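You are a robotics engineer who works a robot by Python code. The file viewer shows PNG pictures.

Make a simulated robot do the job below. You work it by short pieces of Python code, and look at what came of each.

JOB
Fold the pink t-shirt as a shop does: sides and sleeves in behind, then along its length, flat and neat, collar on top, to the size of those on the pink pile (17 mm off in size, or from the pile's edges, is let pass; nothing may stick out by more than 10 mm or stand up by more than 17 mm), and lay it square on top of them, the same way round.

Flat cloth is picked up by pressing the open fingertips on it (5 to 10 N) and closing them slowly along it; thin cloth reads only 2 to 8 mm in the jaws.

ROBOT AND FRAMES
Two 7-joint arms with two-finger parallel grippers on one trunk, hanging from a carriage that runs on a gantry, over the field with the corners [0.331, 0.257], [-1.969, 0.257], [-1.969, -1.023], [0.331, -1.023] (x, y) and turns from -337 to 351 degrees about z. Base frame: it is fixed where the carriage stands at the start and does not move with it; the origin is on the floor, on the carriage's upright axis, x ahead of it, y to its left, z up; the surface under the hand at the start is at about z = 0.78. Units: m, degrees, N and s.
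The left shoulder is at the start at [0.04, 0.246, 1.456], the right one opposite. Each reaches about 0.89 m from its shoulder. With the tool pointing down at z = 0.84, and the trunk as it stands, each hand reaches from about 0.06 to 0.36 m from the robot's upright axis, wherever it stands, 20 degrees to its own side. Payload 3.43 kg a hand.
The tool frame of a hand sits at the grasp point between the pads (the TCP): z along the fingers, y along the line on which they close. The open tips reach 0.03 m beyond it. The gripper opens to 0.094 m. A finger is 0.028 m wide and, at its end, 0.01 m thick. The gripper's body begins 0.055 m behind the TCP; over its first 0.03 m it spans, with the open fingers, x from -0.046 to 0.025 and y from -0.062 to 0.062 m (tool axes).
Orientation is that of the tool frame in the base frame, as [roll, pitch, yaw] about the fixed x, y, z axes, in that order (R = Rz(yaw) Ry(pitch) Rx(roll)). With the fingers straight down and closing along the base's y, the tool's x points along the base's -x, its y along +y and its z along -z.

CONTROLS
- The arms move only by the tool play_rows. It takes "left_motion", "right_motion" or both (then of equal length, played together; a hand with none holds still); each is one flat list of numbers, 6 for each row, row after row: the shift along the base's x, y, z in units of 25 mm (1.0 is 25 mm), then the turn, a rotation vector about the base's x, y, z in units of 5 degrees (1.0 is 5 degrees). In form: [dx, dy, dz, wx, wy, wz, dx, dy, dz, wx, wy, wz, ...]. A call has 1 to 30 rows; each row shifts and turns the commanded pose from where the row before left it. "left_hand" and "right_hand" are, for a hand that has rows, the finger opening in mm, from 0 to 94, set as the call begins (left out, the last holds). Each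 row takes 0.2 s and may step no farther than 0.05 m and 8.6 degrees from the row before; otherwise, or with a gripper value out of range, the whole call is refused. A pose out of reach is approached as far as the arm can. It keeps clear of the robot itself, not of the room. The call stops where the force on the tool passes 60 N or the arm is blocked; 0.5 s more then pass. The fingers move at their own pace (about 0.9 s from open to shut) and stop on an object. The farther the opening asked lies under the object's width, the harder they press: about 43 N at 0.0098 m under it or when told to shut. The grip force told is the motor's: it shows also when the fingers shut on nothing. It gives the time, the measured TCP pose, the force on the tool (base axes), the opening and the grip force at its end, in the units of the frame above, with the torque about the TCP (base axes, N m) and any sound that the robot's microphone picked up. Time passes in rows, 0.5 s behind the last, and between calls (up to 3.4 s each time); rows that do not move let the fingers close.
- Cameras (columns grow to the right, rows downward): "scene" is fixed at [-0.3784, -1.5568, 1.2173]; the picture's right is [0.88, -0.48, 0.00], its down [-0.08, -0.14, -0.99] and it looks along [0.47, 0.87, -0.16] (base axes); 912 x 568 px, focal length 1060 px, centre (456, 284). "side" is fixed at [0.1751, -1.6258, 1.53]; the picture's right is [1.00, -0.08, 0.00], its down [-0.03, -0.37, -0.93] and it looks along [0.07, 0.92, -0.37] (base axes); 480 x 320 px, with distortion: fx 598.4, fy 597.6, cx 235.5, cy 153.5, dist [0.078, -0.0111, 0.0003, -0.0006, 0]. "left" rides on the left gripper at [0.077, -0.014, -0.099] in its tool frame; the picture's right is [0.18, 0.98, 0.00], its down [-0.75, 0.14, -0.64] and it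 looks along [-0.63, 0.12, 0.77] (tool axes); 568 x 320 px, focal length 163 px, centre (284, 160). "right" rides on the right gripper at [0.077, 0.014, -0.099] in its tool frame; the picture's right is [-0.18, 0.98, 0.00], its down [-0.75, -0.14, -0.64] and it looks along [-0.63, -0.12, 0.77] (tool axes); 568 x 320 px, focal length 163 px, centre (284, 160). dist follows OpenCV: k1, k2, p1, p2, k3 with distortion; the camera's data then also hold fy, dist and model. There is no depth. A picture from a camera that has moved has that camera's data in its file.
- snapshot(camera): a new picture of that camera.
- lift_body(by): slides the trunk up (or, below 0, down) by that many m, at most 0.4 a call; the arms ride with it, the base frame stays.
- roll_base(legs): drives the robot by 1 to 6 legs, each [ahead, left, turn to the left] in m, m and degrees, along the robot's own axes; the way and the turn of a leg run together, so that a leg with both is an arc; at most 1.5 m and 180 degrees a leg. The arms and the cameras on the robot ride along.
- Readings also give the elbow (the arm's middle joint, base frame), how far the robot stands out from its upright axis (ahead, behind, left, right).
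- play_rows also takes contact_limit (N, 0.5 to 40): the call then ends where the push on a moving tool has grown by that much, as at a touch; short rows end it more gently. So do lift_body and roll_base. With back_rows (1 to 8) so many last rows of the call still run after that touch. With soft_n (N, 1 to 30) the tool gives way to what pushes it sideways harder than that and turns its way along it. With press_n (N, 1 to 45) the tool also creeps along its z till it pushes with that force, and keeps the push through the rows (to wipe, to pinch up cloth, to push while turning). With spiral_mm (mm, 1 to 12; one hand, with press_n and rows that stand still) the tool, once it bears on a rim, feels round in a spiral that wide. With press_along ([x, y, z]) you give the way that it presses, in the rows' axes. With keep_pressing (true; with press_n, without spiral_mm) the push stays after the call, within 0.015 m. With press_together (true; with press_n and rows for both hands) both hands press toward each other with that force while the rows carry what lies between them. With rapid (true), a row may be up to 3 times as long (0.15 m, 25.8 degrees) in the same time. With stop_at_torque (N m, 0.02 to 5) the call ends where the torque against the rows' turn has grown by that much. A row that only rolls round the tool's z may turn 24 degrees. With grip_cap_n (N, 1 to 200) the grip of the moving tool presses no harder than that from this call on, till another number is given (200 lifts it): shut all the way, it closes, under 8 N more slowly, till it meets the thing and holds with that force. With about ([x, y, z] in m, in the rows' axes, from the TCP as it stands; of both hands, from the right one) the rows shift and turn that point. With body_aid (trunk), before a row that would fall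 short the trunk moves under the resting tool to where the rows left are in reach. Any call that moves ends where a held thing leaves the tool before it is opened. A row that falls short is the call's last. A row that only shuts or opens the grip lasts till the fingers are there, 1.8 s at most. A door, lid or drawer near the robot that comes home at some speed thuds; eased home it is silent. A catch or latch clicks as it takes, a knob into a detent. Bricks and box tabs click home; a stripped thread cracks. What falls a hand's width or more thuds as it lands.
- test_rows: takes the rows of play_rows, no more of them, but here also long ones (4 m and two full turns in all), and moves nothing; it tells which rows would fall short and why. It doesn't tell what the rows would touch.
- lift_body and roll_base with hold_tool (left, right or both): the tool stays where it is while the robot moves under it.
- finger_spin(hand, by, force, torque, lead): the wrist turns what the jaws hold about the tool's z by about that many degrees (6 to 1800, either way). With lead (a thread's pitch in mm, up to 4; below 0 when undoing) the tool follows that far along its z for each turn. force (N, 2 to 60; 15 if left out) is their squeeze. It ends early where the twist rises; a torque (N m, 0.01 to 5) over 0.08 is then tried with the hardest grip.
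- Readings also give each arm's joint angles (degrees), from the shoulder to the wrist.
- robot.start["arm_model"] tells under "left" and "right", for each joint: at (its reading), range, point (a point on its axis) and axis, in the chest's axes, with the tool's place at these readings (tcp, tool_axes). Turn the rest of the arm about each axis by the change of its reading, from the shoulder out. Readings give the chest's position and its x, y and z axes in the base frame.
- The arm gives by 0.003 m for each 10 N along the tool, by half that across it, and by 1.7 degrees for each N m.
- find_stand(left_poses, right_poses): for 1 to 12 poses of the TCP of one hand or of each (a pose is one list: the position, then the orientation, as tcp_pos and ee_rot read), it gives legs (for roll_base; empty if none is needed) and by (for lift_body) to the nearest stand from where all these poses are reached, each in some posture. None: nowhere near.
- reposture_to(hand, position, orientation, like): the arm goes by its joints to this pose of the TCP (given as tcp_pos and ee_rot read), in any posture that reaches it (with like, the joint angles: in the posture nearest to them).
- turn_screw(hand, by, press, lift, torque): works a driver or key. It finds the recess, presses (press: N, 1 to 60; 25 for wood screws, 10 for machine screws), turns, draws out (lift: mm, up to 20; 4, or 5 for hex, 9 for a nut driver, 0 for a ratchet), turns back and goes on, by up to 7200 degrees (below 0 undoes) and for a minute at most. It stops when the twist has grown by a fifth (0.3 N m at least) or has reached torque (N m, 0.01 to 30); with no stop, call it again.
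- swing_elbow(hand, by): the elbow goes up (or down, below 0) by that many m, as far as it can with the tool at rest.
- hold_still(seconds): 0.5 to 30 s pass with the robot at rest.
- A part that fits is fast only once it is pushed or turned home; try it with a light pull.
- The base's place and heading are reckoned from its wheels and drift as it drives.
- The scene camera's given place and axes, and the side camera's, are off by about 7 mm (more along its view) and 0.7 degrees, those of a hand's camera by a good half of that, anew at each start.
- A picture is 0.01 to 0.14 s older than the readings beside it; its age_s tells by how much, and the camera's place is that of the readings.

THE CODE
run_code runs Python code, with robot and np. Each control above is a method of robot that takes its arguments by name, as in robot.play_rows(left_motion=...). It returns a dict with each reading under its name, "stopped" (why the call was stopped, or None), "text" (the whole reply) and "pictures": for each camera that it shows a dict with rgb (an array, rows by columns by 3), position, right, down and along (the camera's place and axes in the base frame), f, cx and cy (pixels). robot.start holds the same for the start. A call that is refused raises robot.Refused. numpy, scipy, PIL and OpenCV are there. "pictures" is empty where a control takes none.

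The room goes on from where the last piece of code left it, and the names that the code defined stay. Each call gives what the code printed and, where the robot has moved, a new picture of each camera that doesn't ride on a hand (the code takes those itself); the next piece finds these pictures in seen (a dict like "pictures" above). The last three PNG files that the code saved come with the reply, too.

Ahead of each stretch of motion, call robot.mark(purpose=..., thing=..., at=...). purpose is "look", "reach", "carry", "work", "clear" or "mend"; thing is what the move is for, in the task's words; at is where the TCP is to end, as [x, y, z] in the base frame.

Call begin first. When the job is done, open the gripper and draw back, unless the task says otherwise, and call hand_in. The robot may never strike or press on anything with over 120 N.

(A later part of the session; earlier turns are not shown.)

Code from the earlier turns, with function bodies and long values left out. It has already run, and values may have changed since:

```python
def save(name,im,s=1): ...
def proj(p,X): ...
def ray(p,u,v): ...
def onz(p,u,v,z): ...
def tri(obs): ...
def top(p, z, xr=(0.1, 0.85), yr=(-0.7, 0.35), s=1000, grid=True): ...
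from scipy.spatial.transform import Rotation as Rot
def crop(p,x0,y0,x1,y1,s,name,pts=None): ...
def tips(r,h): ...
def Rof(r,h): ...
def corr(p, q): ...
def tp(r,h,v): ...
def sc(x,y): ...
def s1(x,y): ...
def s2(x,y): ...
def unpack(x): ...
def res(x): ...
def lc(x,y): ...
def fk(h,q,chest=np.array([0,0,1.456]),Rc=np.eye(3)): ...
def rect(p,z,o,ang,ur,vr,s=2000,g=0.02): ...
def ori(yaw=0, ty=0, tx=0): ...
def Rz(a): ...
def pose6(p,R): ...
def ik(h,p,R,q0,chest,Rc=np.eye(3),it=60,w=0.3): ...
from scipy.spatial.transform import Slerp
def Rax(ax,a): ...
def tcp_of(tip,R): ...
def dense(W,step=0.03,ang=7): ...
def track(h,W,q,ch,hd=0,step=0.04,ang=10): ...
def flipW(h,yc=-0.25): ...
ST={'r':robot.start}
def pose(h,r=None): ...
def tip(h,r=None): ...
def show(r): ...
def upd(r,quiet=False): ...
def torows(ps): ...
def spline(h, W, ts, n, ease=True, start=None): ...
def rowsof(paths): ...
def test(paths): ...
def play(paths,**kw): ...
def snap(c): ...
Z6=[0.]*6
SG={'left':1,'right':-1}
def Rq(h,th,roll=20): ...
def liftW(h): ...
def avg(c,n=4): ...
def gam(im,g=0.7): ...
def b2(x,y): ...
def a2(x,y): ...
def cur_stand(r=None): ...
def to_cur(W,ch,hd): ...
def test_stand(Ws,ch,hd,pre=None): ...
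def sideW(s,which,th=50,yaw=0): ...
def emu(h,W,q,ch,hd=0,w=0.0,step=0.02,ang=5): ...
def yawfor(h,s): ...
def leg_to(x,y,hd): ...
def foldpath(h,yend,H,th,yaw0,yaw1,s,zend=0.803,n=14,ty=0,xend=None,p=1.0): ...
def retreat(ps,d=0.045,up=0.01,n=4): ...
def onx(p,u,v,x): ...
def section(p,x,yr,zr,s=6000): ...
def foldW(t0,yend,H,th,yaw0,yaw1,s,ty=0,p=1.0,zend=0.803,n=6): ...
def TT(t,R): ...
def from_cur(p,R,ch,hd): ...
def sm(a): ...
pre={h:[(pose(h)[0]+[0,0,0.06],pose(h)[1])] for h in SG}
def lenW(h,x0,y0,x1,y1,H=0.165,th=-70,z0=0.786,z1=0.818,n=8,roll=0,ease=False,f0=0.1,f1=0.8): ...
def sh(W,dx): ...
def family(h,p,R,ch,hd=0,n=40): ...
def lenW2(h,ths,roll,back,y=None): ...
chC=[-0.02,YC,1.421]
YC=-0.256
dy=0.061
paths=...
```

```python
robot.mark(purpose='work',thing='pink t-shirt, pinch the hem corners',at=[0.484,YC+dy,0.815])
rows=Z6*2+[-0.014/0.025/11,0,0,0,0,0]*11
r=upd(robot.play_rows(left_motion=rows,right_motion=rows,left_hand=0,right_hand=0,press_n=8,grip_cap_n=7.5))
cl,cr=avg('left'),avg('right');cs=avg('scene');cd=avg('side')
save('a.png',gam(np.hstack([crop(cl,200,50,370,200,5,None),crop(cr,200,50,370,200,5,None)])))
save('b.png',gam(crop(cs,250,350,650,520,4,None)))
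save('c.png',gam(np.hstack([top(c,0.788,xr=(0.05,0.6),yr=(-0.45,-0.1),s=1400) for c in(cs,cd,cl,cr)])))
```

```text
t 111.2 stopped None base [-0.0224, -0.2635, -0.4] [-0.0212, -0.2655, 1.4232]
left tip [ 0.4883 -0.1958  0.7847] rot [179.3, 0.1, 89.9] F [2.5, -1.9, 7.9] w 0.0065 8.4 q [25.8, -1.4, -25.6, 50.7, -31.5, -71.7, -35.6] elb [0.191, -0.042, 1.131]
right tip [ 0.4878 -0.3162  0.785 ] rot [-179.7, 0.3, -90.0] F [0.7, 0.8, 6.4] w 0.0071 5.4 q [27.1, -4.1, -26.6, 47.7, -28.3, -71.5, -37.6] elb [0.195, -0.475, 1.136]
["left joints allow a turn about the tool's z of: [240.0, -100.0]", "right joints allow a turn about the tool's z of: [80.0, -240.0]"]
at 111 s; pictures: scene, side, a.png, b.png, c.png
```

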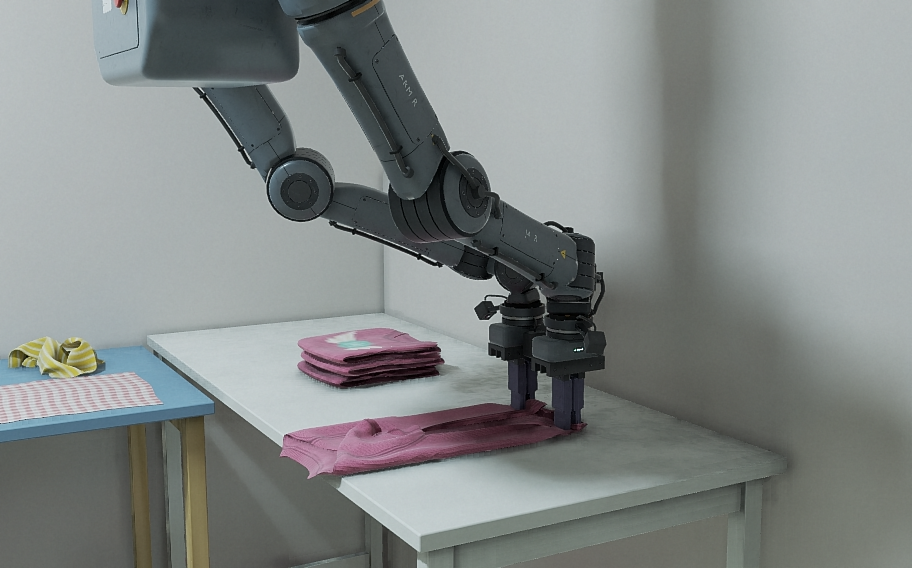

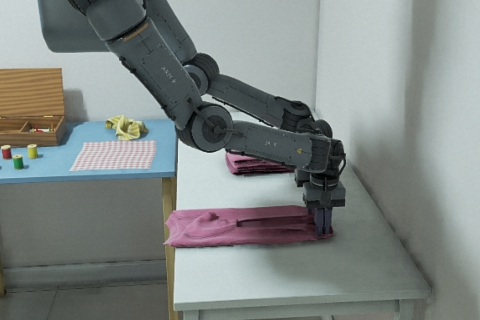

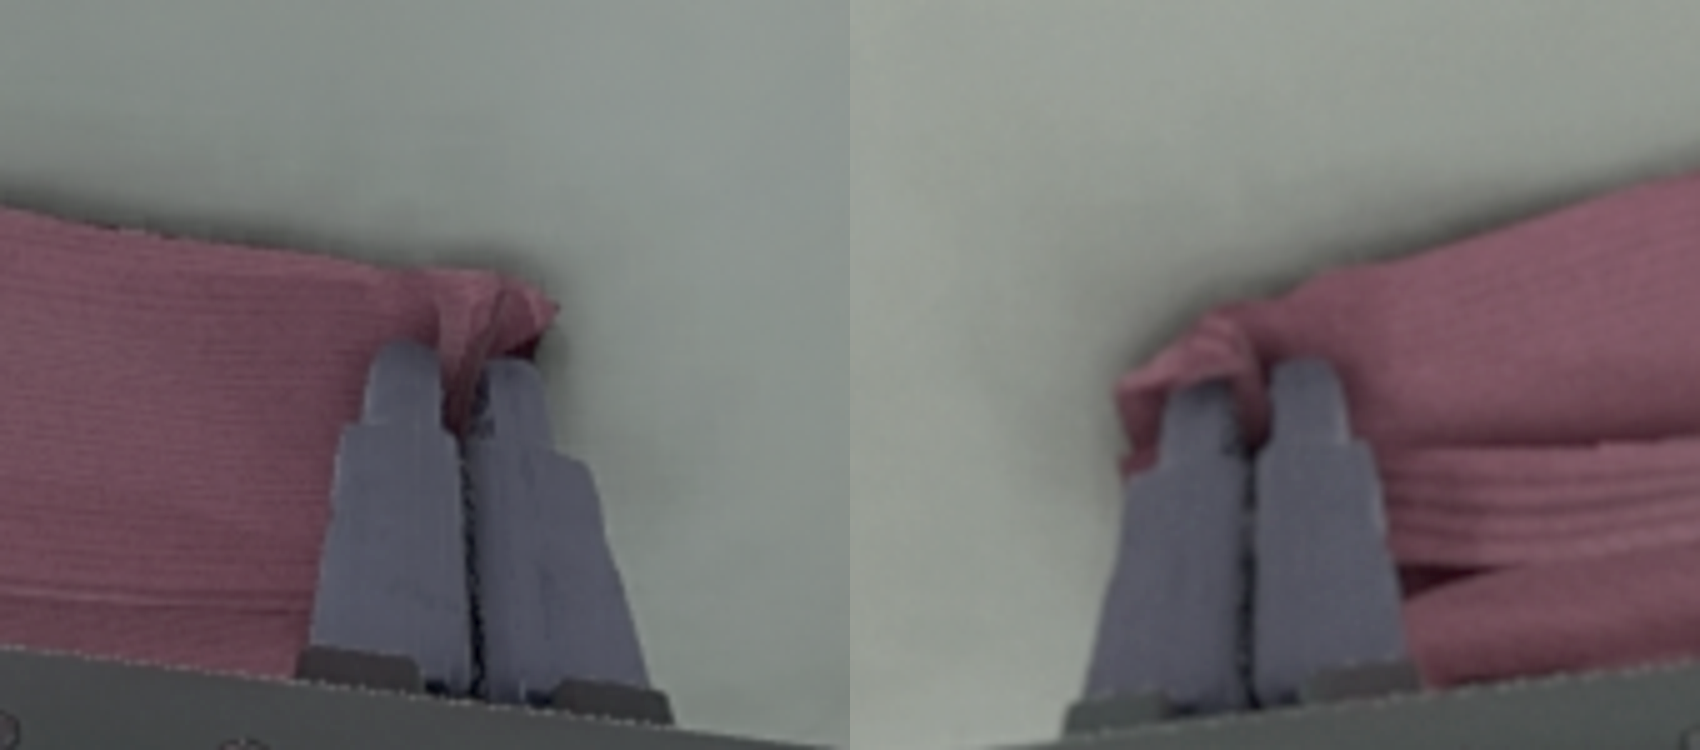

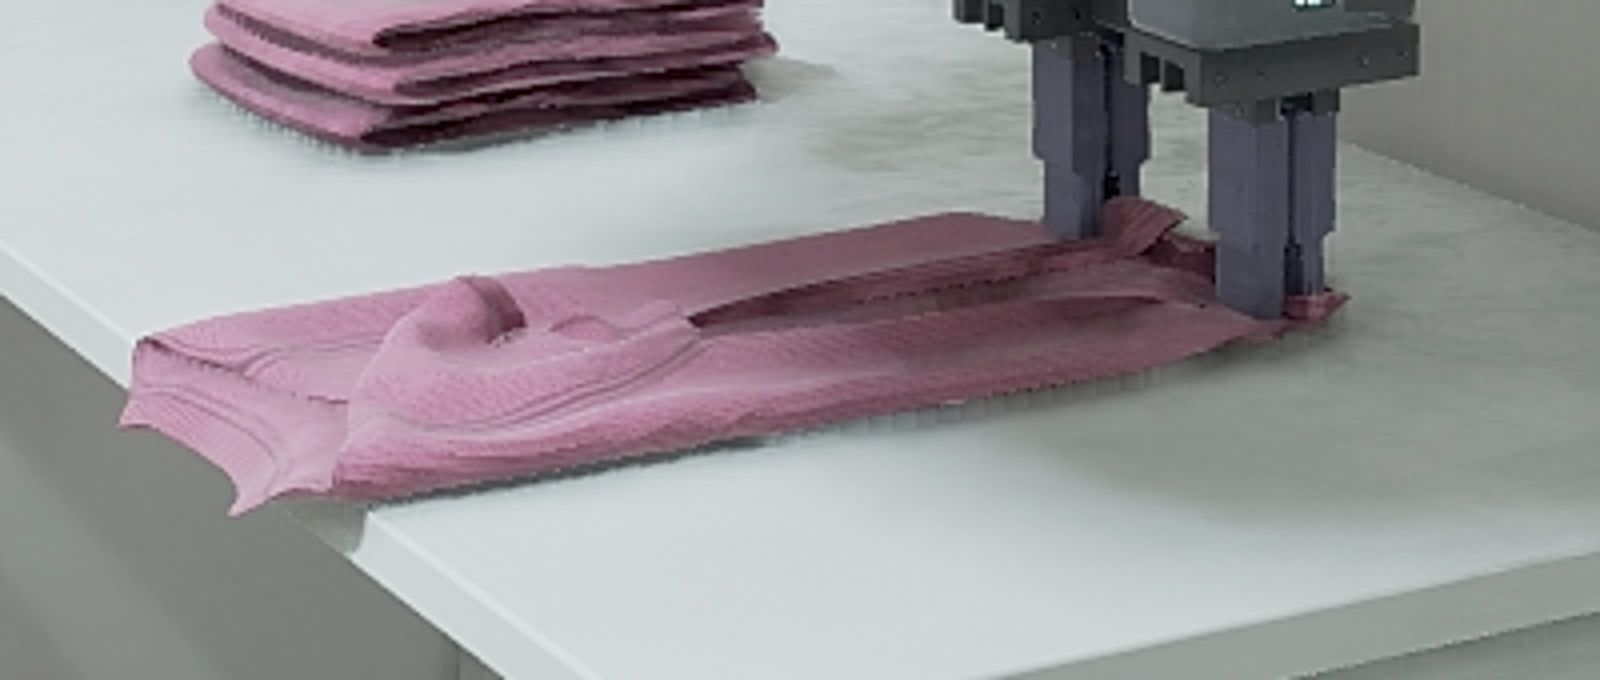

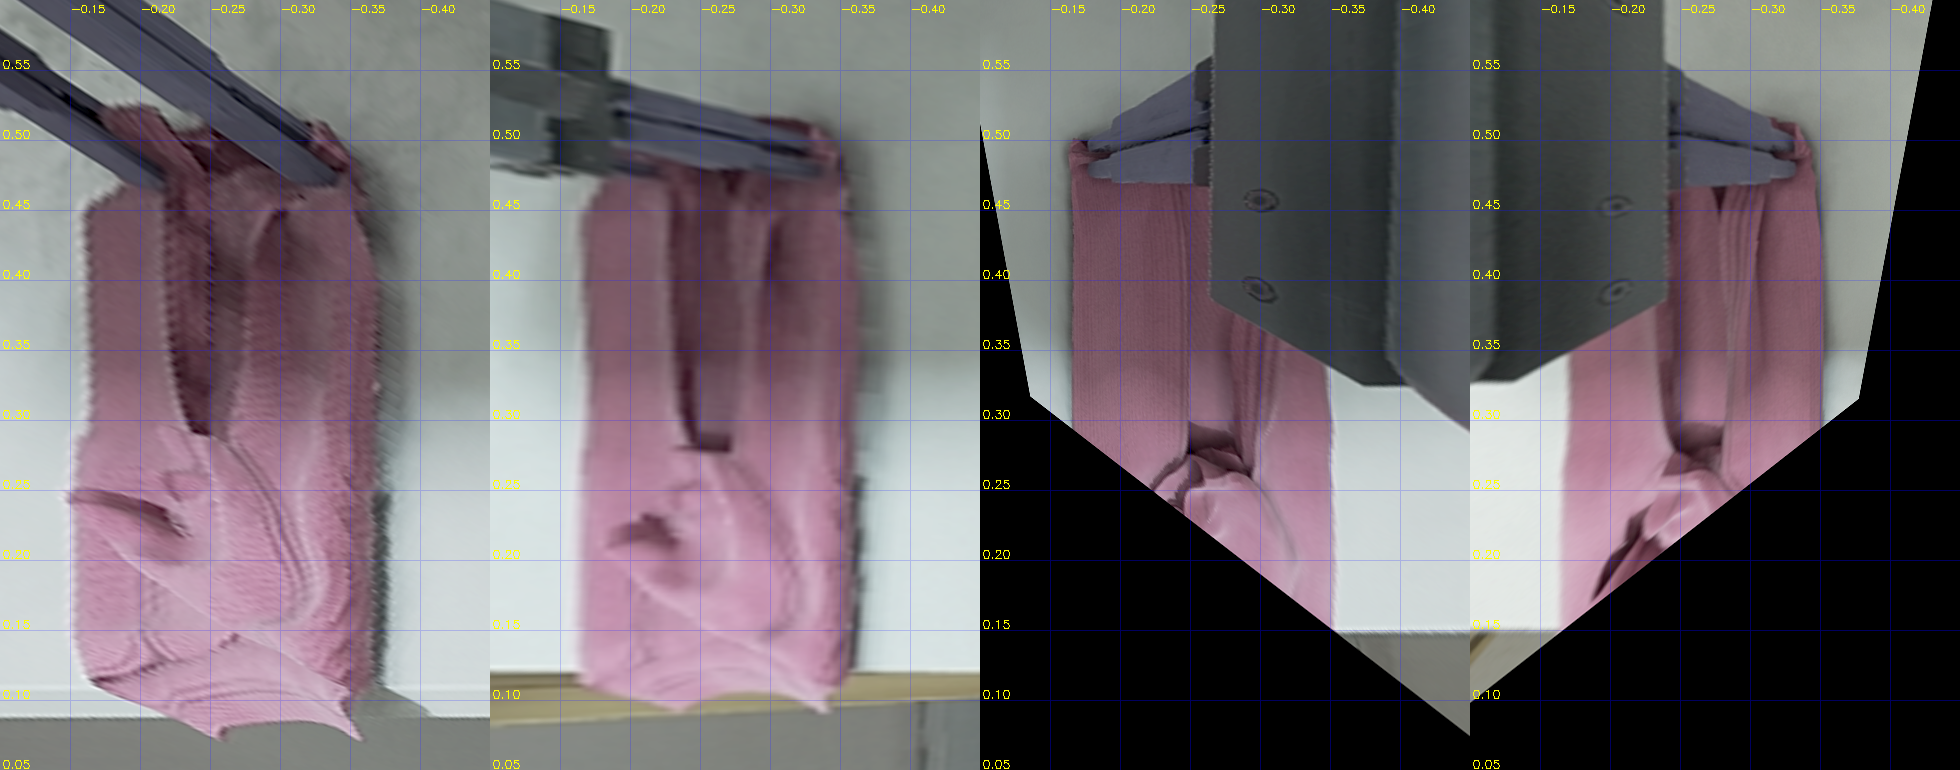

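```python
def yy(h): return YC+SG[h]*dy
up={h:spline(h,[(np.array([0.472,yy(h),0.7885]),Rq(h,0,0)),(np.array([0.455,yy(h),0.84]),Rq(h,-9,0)),(np.array([0.425,yy(h),0.90]),Rq(h,-20,0)),(np.array([0.385,yy(h),0.937]),Rq(h,-31,0))],[.22,.48,.75,1],12) for h in SG}
rest={h:sh([TT([0.15,yy(h),0.89],Rq(h,-58,0)),TT([0.125,yy(h),0.818],Rq(h,-70,0)),TT([0.065,yy(h),0.82],Rq(h,-75,0)),TT([0.06,yy(h),0.79],Rq(h,-88,5)),TT([0.115,yy(h),0.79],Rq(h,-88,5))],0.19) for h in SG}
t=robot.test_rows(**{h+'_motion':torows(up[h]+rest[h]) for h in SG})['text']; print(t)
if t.startswith('every'):
    robot.mark(purpose='work',thing='pink t-shirt, fold the hem up to the collar',at=[0.125,yy('left'),0.83])
    play(up,left_hand=0,right_hand=0,grip_cap_n=25)
    cl,cr=avg('left'),avg('right');cs=avg('scene');cd=avg('side')
    save('a.png',gam(np.hstack([cl['rgb'],cr['rgb']])),1.6)
    save('b.png',gam(crop(cs,250,270,570,510,4.5,None)))
    save('c.png',gam(np.hstack([top(c,0.788,xr=(0.05,0.6),yr=(-0.45,-0.1),s=1400) for c in(cs,cd,cl,cr)])))
```

```text
left hand would fall short: row 16 (row 16: the arm would meet the robot's body; short by 0.005 m and 2.0 degrees; another posture of the arm reaches the last pose; with body_aid the robot looks for a place from which the rows are in reach)
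right hand would fall short: row 16, 17 (row 16: joint 3, 6 at its end (1 is at the shoulder); short by 0.028 m and 11.0 degrees; another posture of the arm reaches the last pose; with body_aid the robot looks for a place from which the rows are in reach)
at 111 s; pictures: scene, side
```

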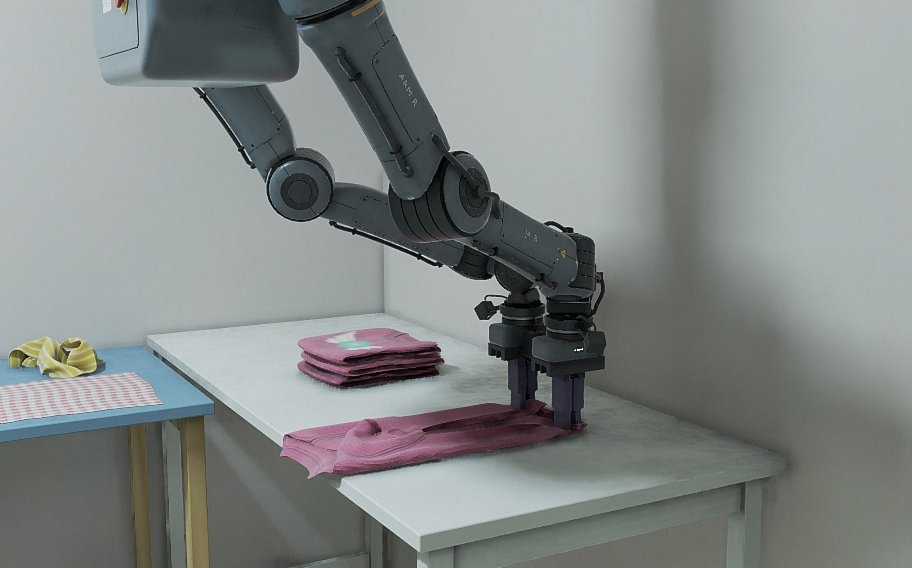

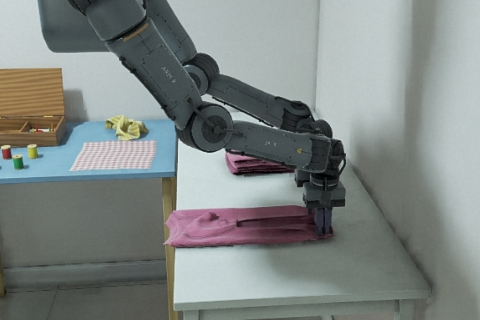

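```python
best=None
for ths,ap,back,roll in(((-14,-28,-42),(0.395,0.935),0.21,0),((-16,-32,-46),(0.40,0.93),0.22,0),((-14,-28,-42),(0.395,0.935),0.21,4),((-18,-35,-50),(0.405,0.925),0.23,3)):
    up={h:spline(h,[(np.array([0.472,yy(h),0.7885]),Rq(h,0,0)),(np.array([0.457,yy(h),0.84]),Rq(h,ths[0],roll*.4)),(np.array([0.432,yy(h),0.897]),Rq(h,ths[1],roll*.8)),(np.array([ap[0],yy(h),ap[1]]),Rq(h,ths[2],roll))],[.22,.48,.75,1],12) for h in SG}
    rest={h:sh([TT([0.15,yy(h),0.89],Rq(h,-58,roll)),TT([0.125,yy(h),0.818],Rq(h,-70,roll*.5)),TT([0.065,yy(h),0.82],Rq(h,-75,roll*.5)),TT([0.06,yy(h),0.79],Rq(h,-86,5)),TT([0.115,yy(h),0.79],Rq(h,-86,5))],back) for h in SG}
    t=robot.test_rows(**{h+'_motion':torows(up[h]+rest[h]) for h in SG})['text']; print(ths,t)
    es=[emu(h,up[h]+rest[h],ST['r'][h+'_joint angles'],*cur_stand(),w=0.02)[-1][0].round() for h in SG]; print(es)
    if t.startswith('every'): best=back;break
if best:
    robot.mark(purpose='work',thing='pink t-shirt, fold the hem up to the collar',at=[0.125,yy('left'),0.83])
    play(up,left_hand=0,right_hand=0,grip_cap_n=25)
    cl,cr=avg('left'),avg('right');cs=avg('scene');cd=avg('side')
    save('a.png',gam(np.hstack([cl['rgb'],cr['rgb']])),1.6)
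    save('b.png',gam(crop(cs,250,270,570,510,4.5,None)))
    save('c.png',gam(np.hstack([top(c,0.788,xr=(0.05,0.6),yr=(-0.45,-0.1),s=1400) for c in(cs,cd,cl,cr)])))
```

```text
(-14, -28, -42) right hand would fall short: row 16, 17 (row 16: joint 3, 6 at its end (1 is at the shoulder); short by 0.016 m and 5.0 degrees; another posture of the arm reaches the last pose; with body_aid the robot looks for a place from which the rows are in reach)
[array([  31.,  -14., -147.,   43.,  -59., -104.,  125.]), array([  31.,  -16., -147.,   44.,  -53., -102.,  120.])]
(-16, -32, -46) right hand would fall short: row 16, 17 (row 16: joint 3, 6 at its end (1 is at the shoulder); short by 0.016 m and 5.0 degrees; another posture of the arm reaches the last pose; with body_aid the robot looks for a place from which the rows are in reach)
[array([  32.,  -14., -147.,   44.,  -56., -103.,  124.]), array([  33.,  -16., -147.,   44.,  -51., -101.,  118.])]
(-14, -28, -42) every row is in reach
[array([  31.,  -14., -147.,   43.,  -59., -104.,  125.]), array([  31.,  -16., -147.,   44.,  -53., -102.,  120.])]
t 114.8 stopped None base [-0.0224, -0.2635, -0.4] [-0.0224, -0.2655, 1.4231]
left tip [ 0.3911 -0.1949  0.9302] rot [138.8, 3.1, 87.3] F [-0.2, -0.3, -0.2] w 0.0049 25.2 q [38.9, 36.7, -100.6, 114.0, 30.6, -71.8, -21.1] elb [0.197, 0.157, 1.194]
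right tip [ 0.3912 -0.3169  0.9304] rot [-138.4, 2.7, -87.4] F [-1.3, 0.3, 1.5] w 0.0039 23.3 q [41.9, 32.7, -103.5, 112.0, 28.9, -74.2, -17.4] elb [0.211, -0.67, 1.194]
["left joints allow a turn about the tool's z of: [280.0, -250.0]", "right joints allow a turn about the tool's z of: [260.0, -290.0]"]
at 115 s; pictures: scene, side, a.png, b.png, c.png
```

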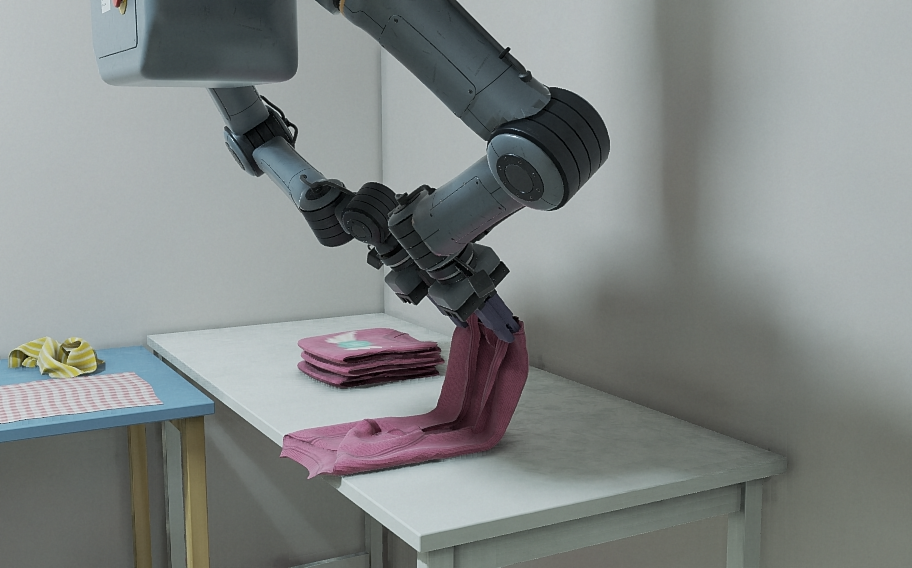

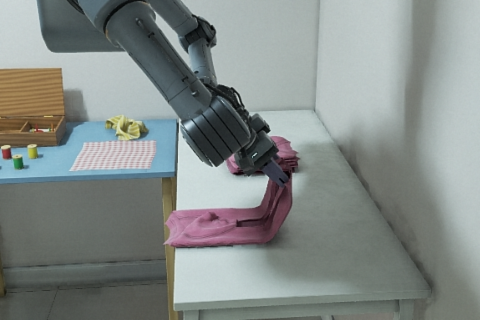

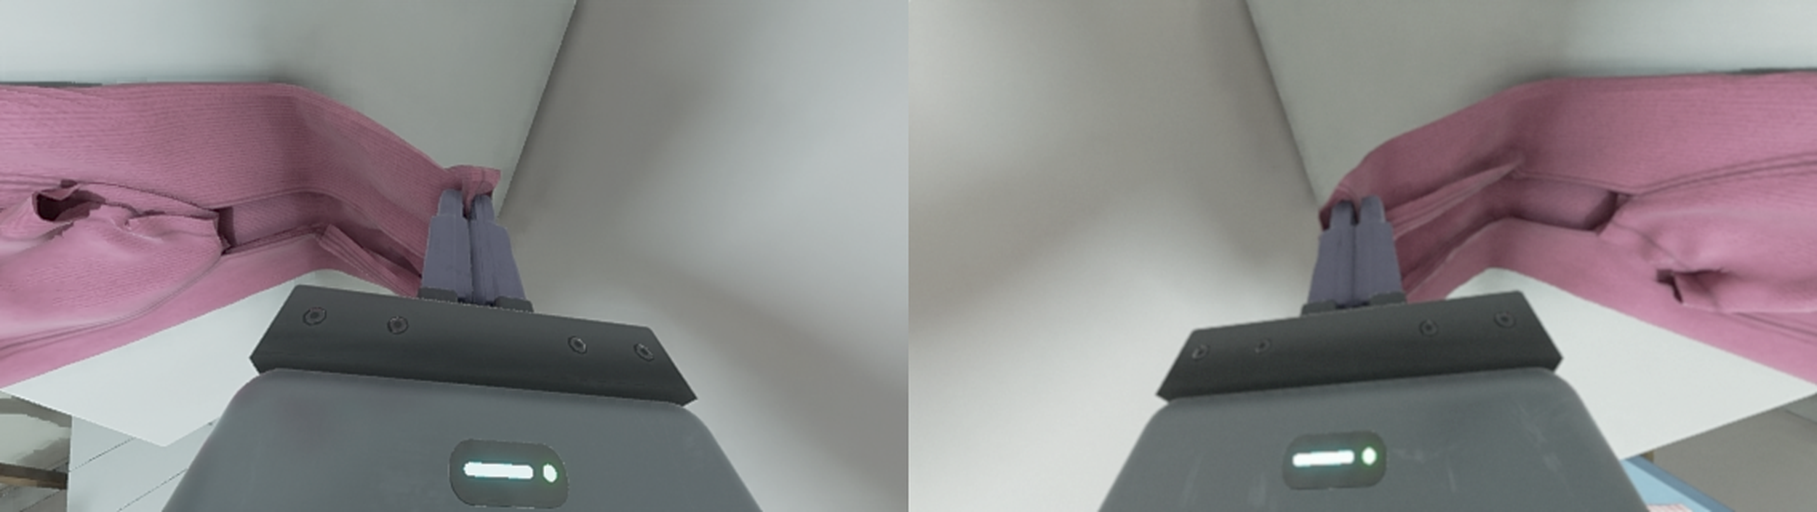

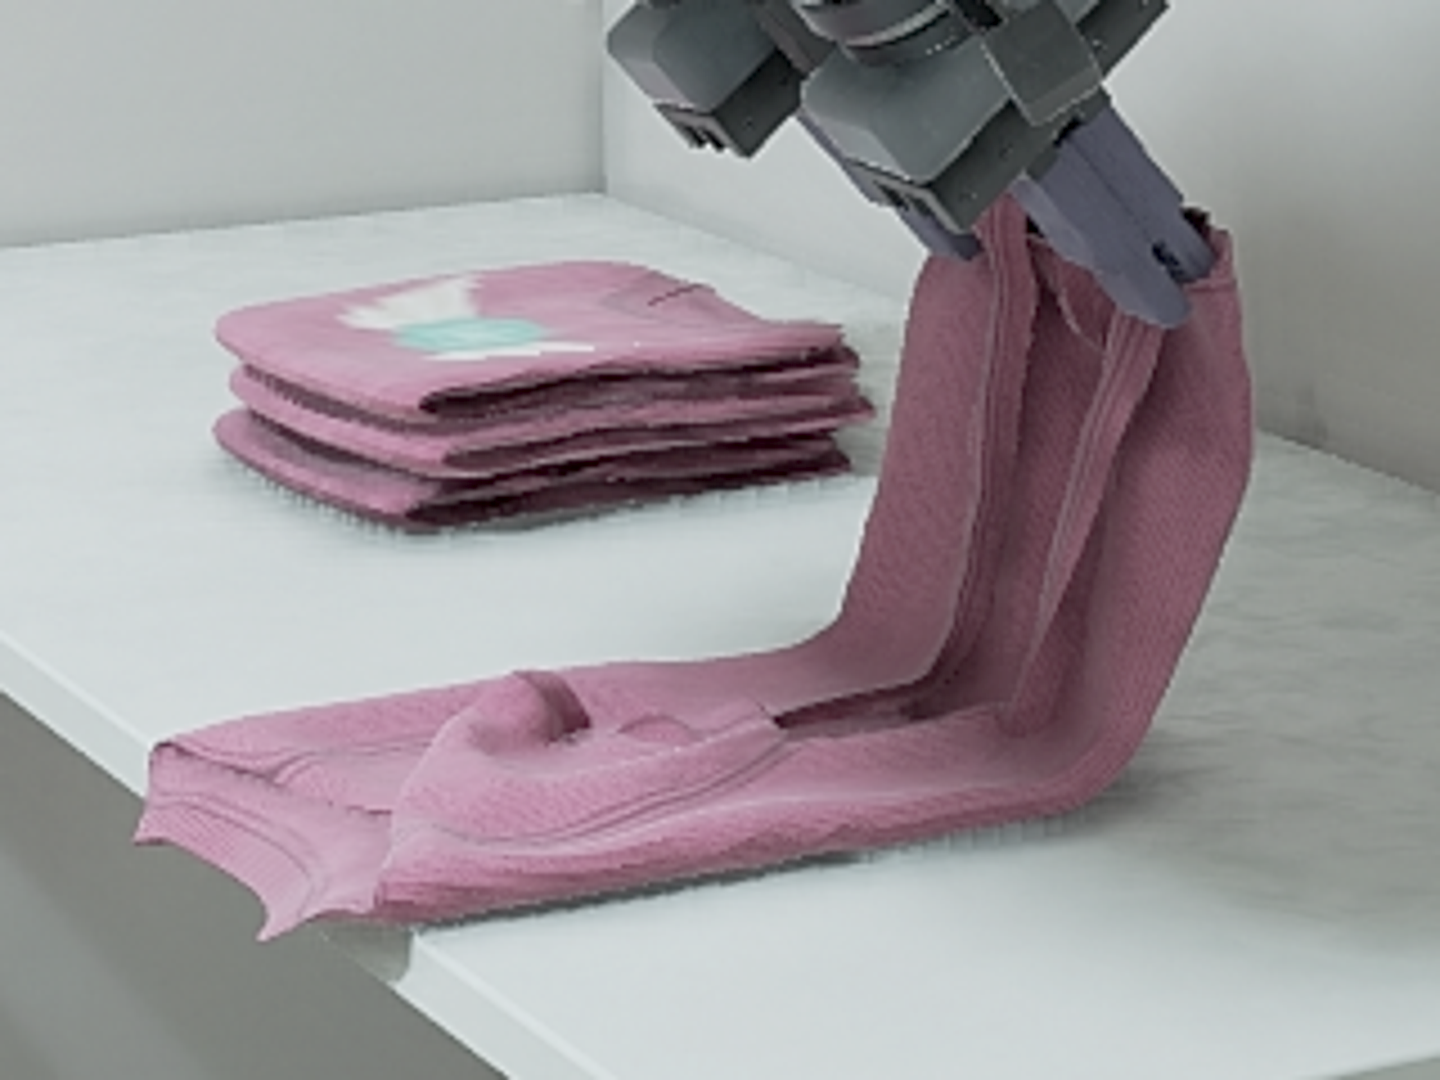

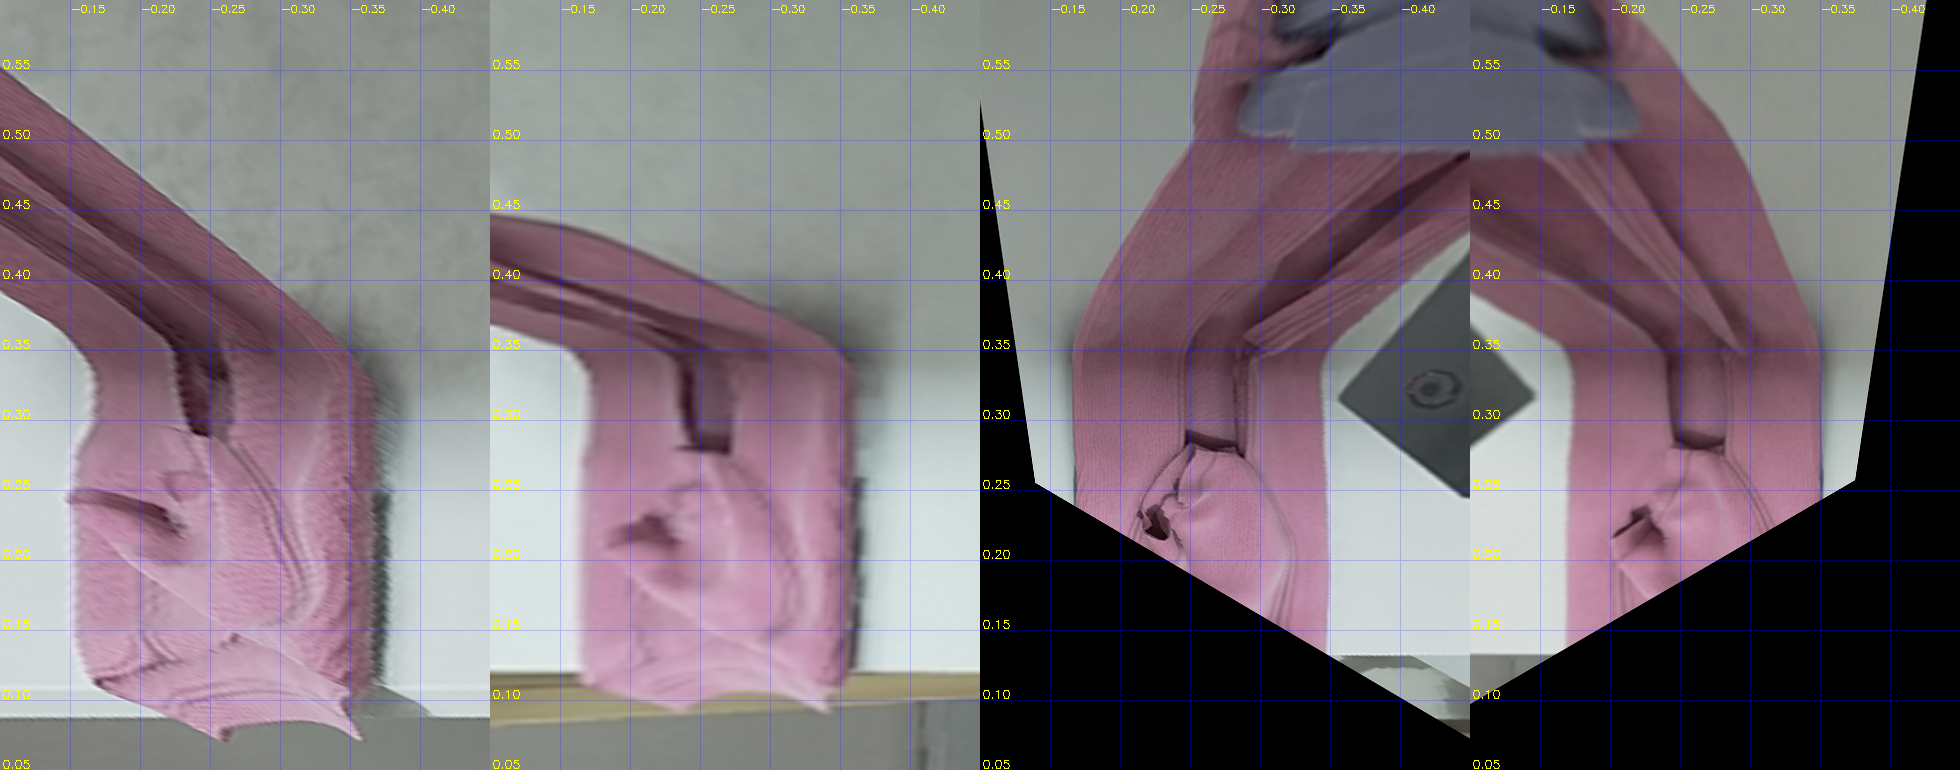

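```python
c,h0=cur_stand()
upd(robot.roll_base(legs=[leg_to(c[0]-0.195,c[1],h0)]))
cl,cr=avg('left'),avg('right');cs=avg('scene');cd=avg('side')
save('a.png',gam(np.hstack([cl['rgb'],cr['rgb']])),1.6)
save('b.png',gam(crop(cs,230,290,510,500,5,None)))
for roll in(4,2,0):
    rest={h:[pose(h),TT([0.155,yy(h),0.885],Rq(h,-58,roll)),TT([0.125,yy(h),0.818],Rq(h,-70,roll*.5)),TT([0.065,yy(h),0.82],Rq(h,-75,roll*.5)),TT([0.06,yy(h),0.79],Rq(h,-86,5)),TT([0.115,yy(h),0.79],Rq(h,-86,5))] for h in SG}
    print(roll,robot.test_rows(**{h+'_motion':torows(rest[h]) for h in SG})['text'])
```

```text
t 116.8 stopped None base [-0.2166, -0.2651, -0.3] [-0.2179, -0.2655, 1.4231]
left tip [ 0.1948 -0.1948  0.9296] rot [138.8, 3.1, 87.3] F [0.0, 0.3, -1.7] w 0.0049 25.3 q [38.9, 36.7, -100.8, 114.0, 30.8, -71.8, -21.1] elb [0.002, 0.157, 1.194]
right tip [ 0.195  -0.317   0.9299] rot [-138.5, 2.7, -87.4] F [2.1, 0.6, 2.0] w 0.0039 23.0 q [42.0, 32.7, -103.6, 112.0, 29.0, -74.2, -17.4] elb [0.016, -0.67, 1.194]
4 every row is in reach
2 every row is in reach
0 every row is in reach
at 117 s; pictures: scene, side, a.png, b.png
```

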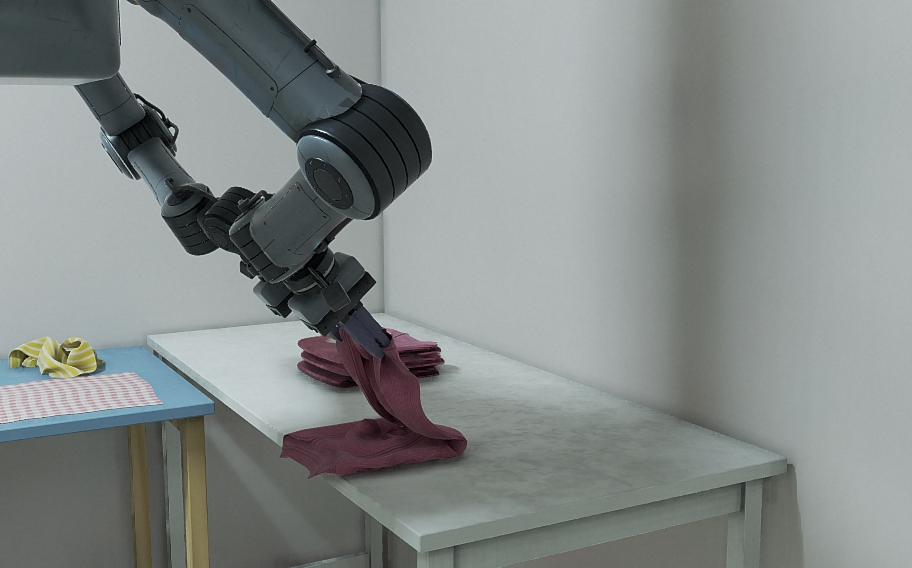

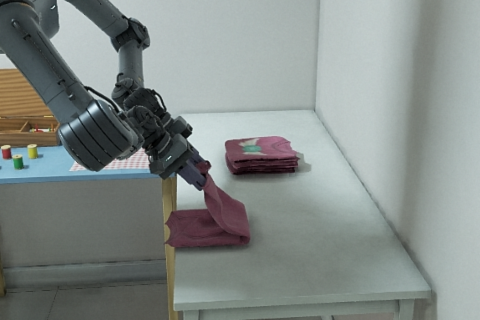

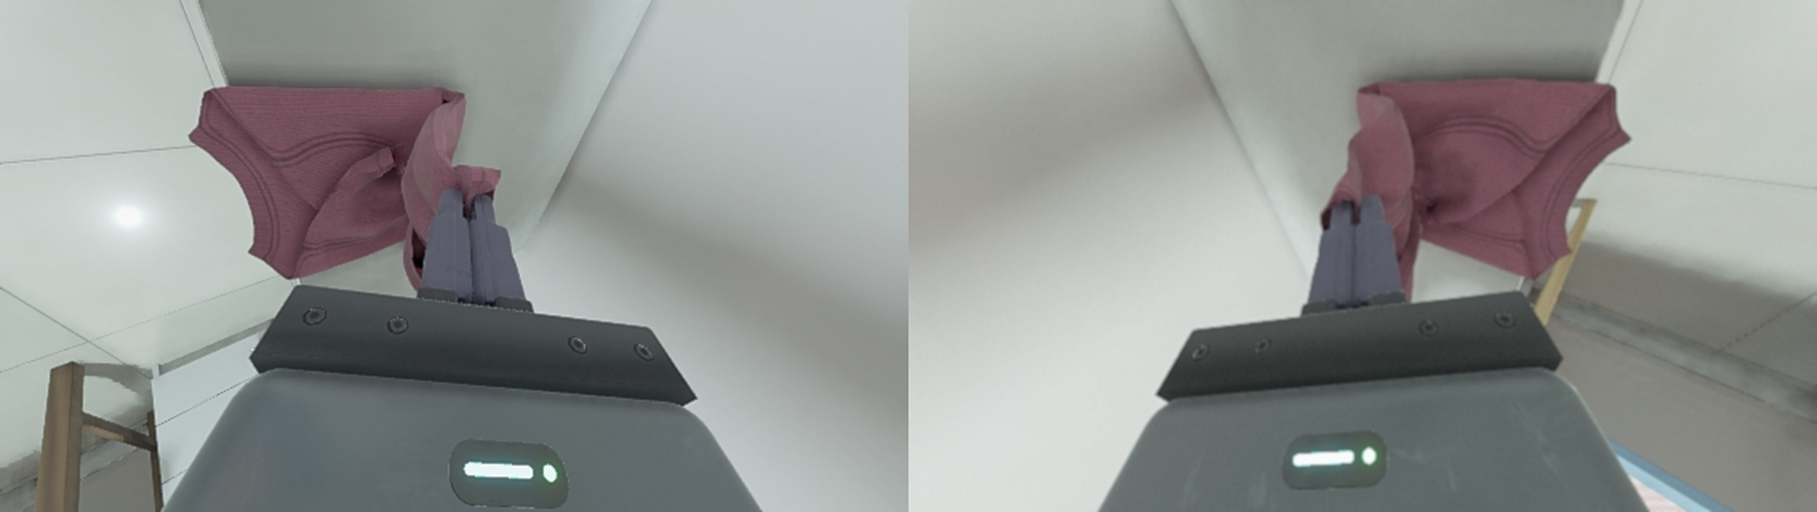

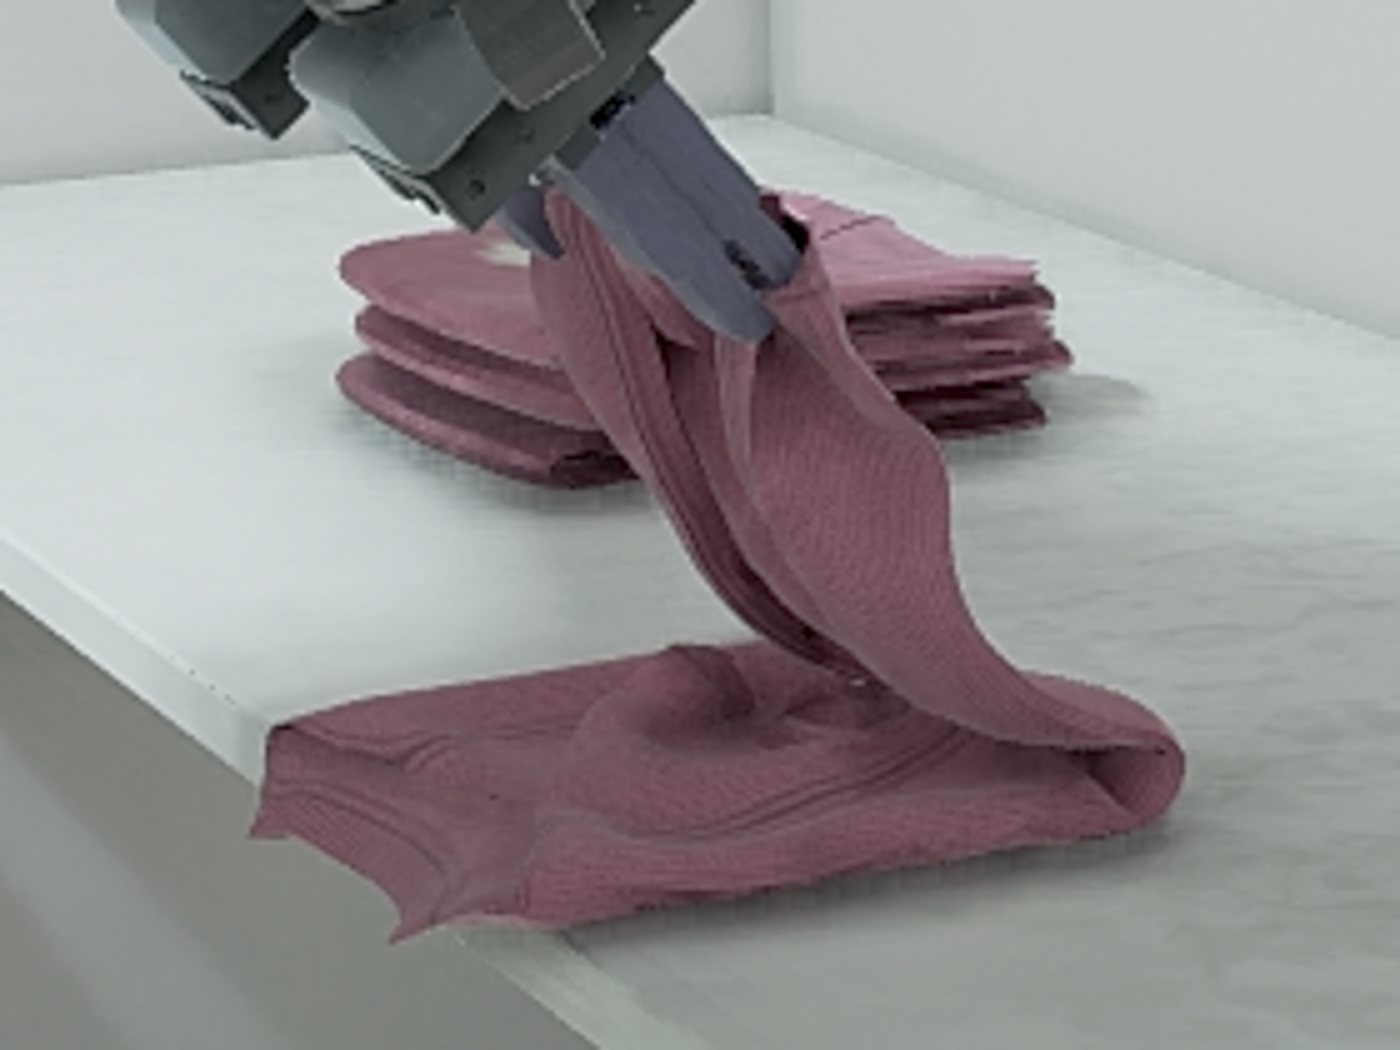

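```python
save('a.png',gam(np.hstack([crop(cl,105,40,325,190,4,None),crop(cr,245,40,465,190,4,None)]),0.6))
def L_(x,y): return (cl,x/1.6,y/1.6)
def R_(x,y): return (cr,(x-909)/1.6,y/1.6)
def S_(x,y): return (cs,230+x/5,290+y/5)
print('tipL',tri([L_(189,136),R_(1571,254),S_(250,835)]))
print('tipR',tri([L_(249,253),R_(1631,139),S_(391,942)]))
print('shL',tri([L_(205,93),R_(1536,277),S_(272,728)]))
print('shR',tri([L_(291,278),R_(1614,87),S_(520,922)]))
print('foldR',tri([R_(1359,94),S_(1185,765)]), 'foldL',onz(*L_(464,96),0.795))
```

```text
tipL (array([ 0.093 , -0.201 ,  0.7686]), [array([ 0.4, -0.3]), array([1.3, 0.6]), array([1. , 0.1])])
tipR (array([ 0.0926, -0.3091,  0.77  ]), [array([-0.2,  0.3]), array([1. , 1.4]), array([1.5, 0.5])])
shL (array([ 0.1105, -0.1719,  0.7869]), [array([2.1, 0.9]), array([1.1, 1.8]), array([1.1, 1.3])])
shR (array([ 0.1138, -0.3443,  0.7837]), [array([-1.8,  0.1]), array([-0.8,  0.1]), array([ 1.6, -0.6])])
foldR (array([ 0.3061, -0.3443,  0.7959]), [array([1.1, 0. ]), array([ 1. , -0.9])]) foldL [ 0.3088 -0.1715  0.795 ]
at 117 s; pictures: a.png
```

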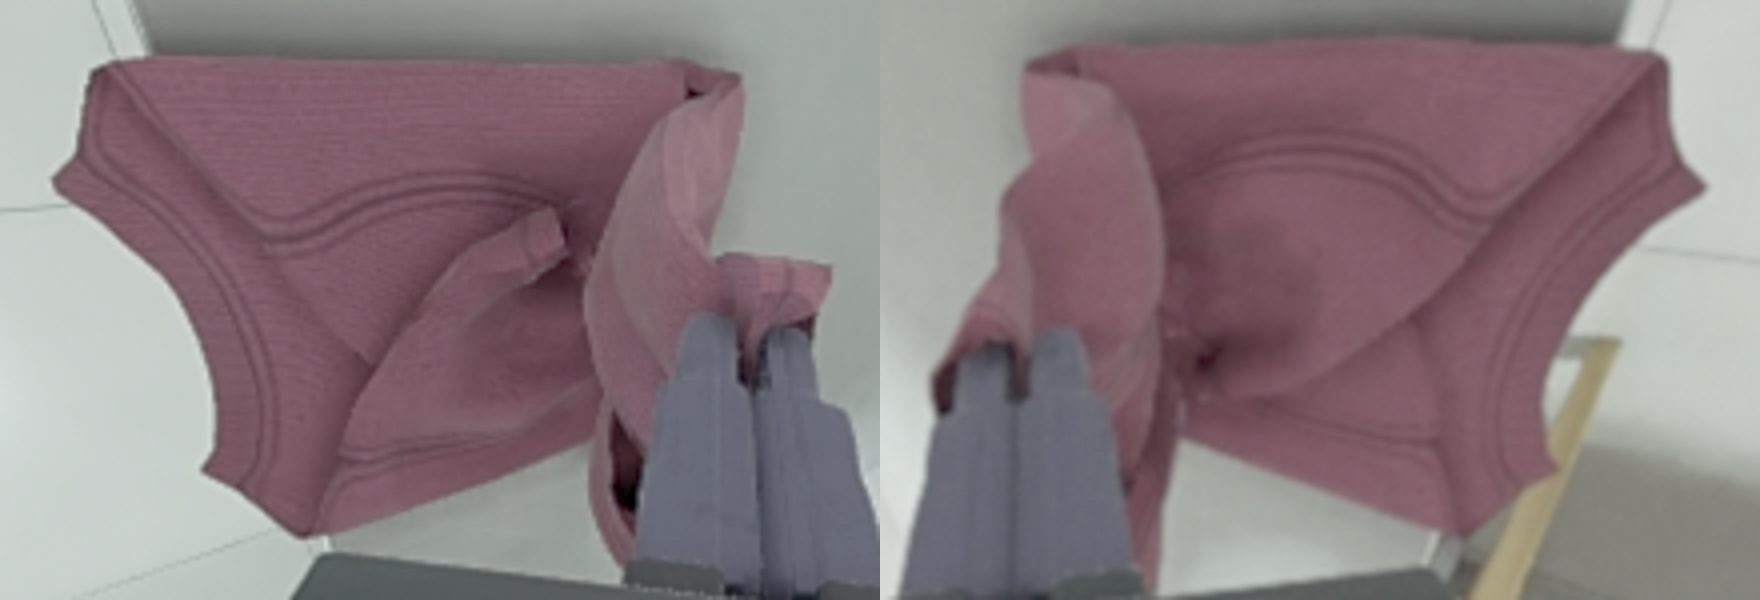

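```python
YC=-0.257
dn={h:spline(h,[(np.array([0.172,yy(h),0.885]),Rq(h,-52,3)),(np.array([0.152,yy(h),0.838]),Rq(h,-60,2)),(np.array([0.145,yy(h),0.806]),Rq(h,-62,2))],[.36,.72,1],9) for h in SG}
if test(dn):
    play(dn)
    cl,cr=avg('left'),avg('right');cs=avg('scene');cd=avg('side')
    save('a.png',gam(np.hstack([cl['rgb'],cr['rgb']])),1.6)
    save('b.png',gam(crop(cs,260,380,490,490,6.5,None),0.6))
    save('c.png',gam(crop(cd,140,185,270,260,10,None),0.6))
```

```text
every row is in reach
t 121.0 stopped None base [-0.2151, -0.2639, -0.4] [-0.2181, -0.2655, 1.4234]
left tip [ 0.1445 -0.1964  0.8062] rot [118.1, 1.0, 88.2] F [-1.3, -0.3, 0.3] w 0.0048 24.3 q [21.6, 16.4, -116.7, 73.0, 78.3, -45.4, -39.2] elb [-0.067, 0.049, 1.109]
right tip [ 0.1444 -0.3178  0.806 ] rot [-118.1, 1.2, -88.1] F [1.3, 0.3, 4.0] w 0.0037 23.2 q [-7.7, 12.6, -66.5, 77.6, 56.2, -12.7, -64.9] elb [-0.213, -0.557, 1.088]
["left joints allow a turn about the tool's z of: [140.0, -260.0]", "right joints allow a turn about the tool's z of: [170.0, -150.0]"]
at 121 s; pictures: scene, side, a.png, b.png, c.png
```

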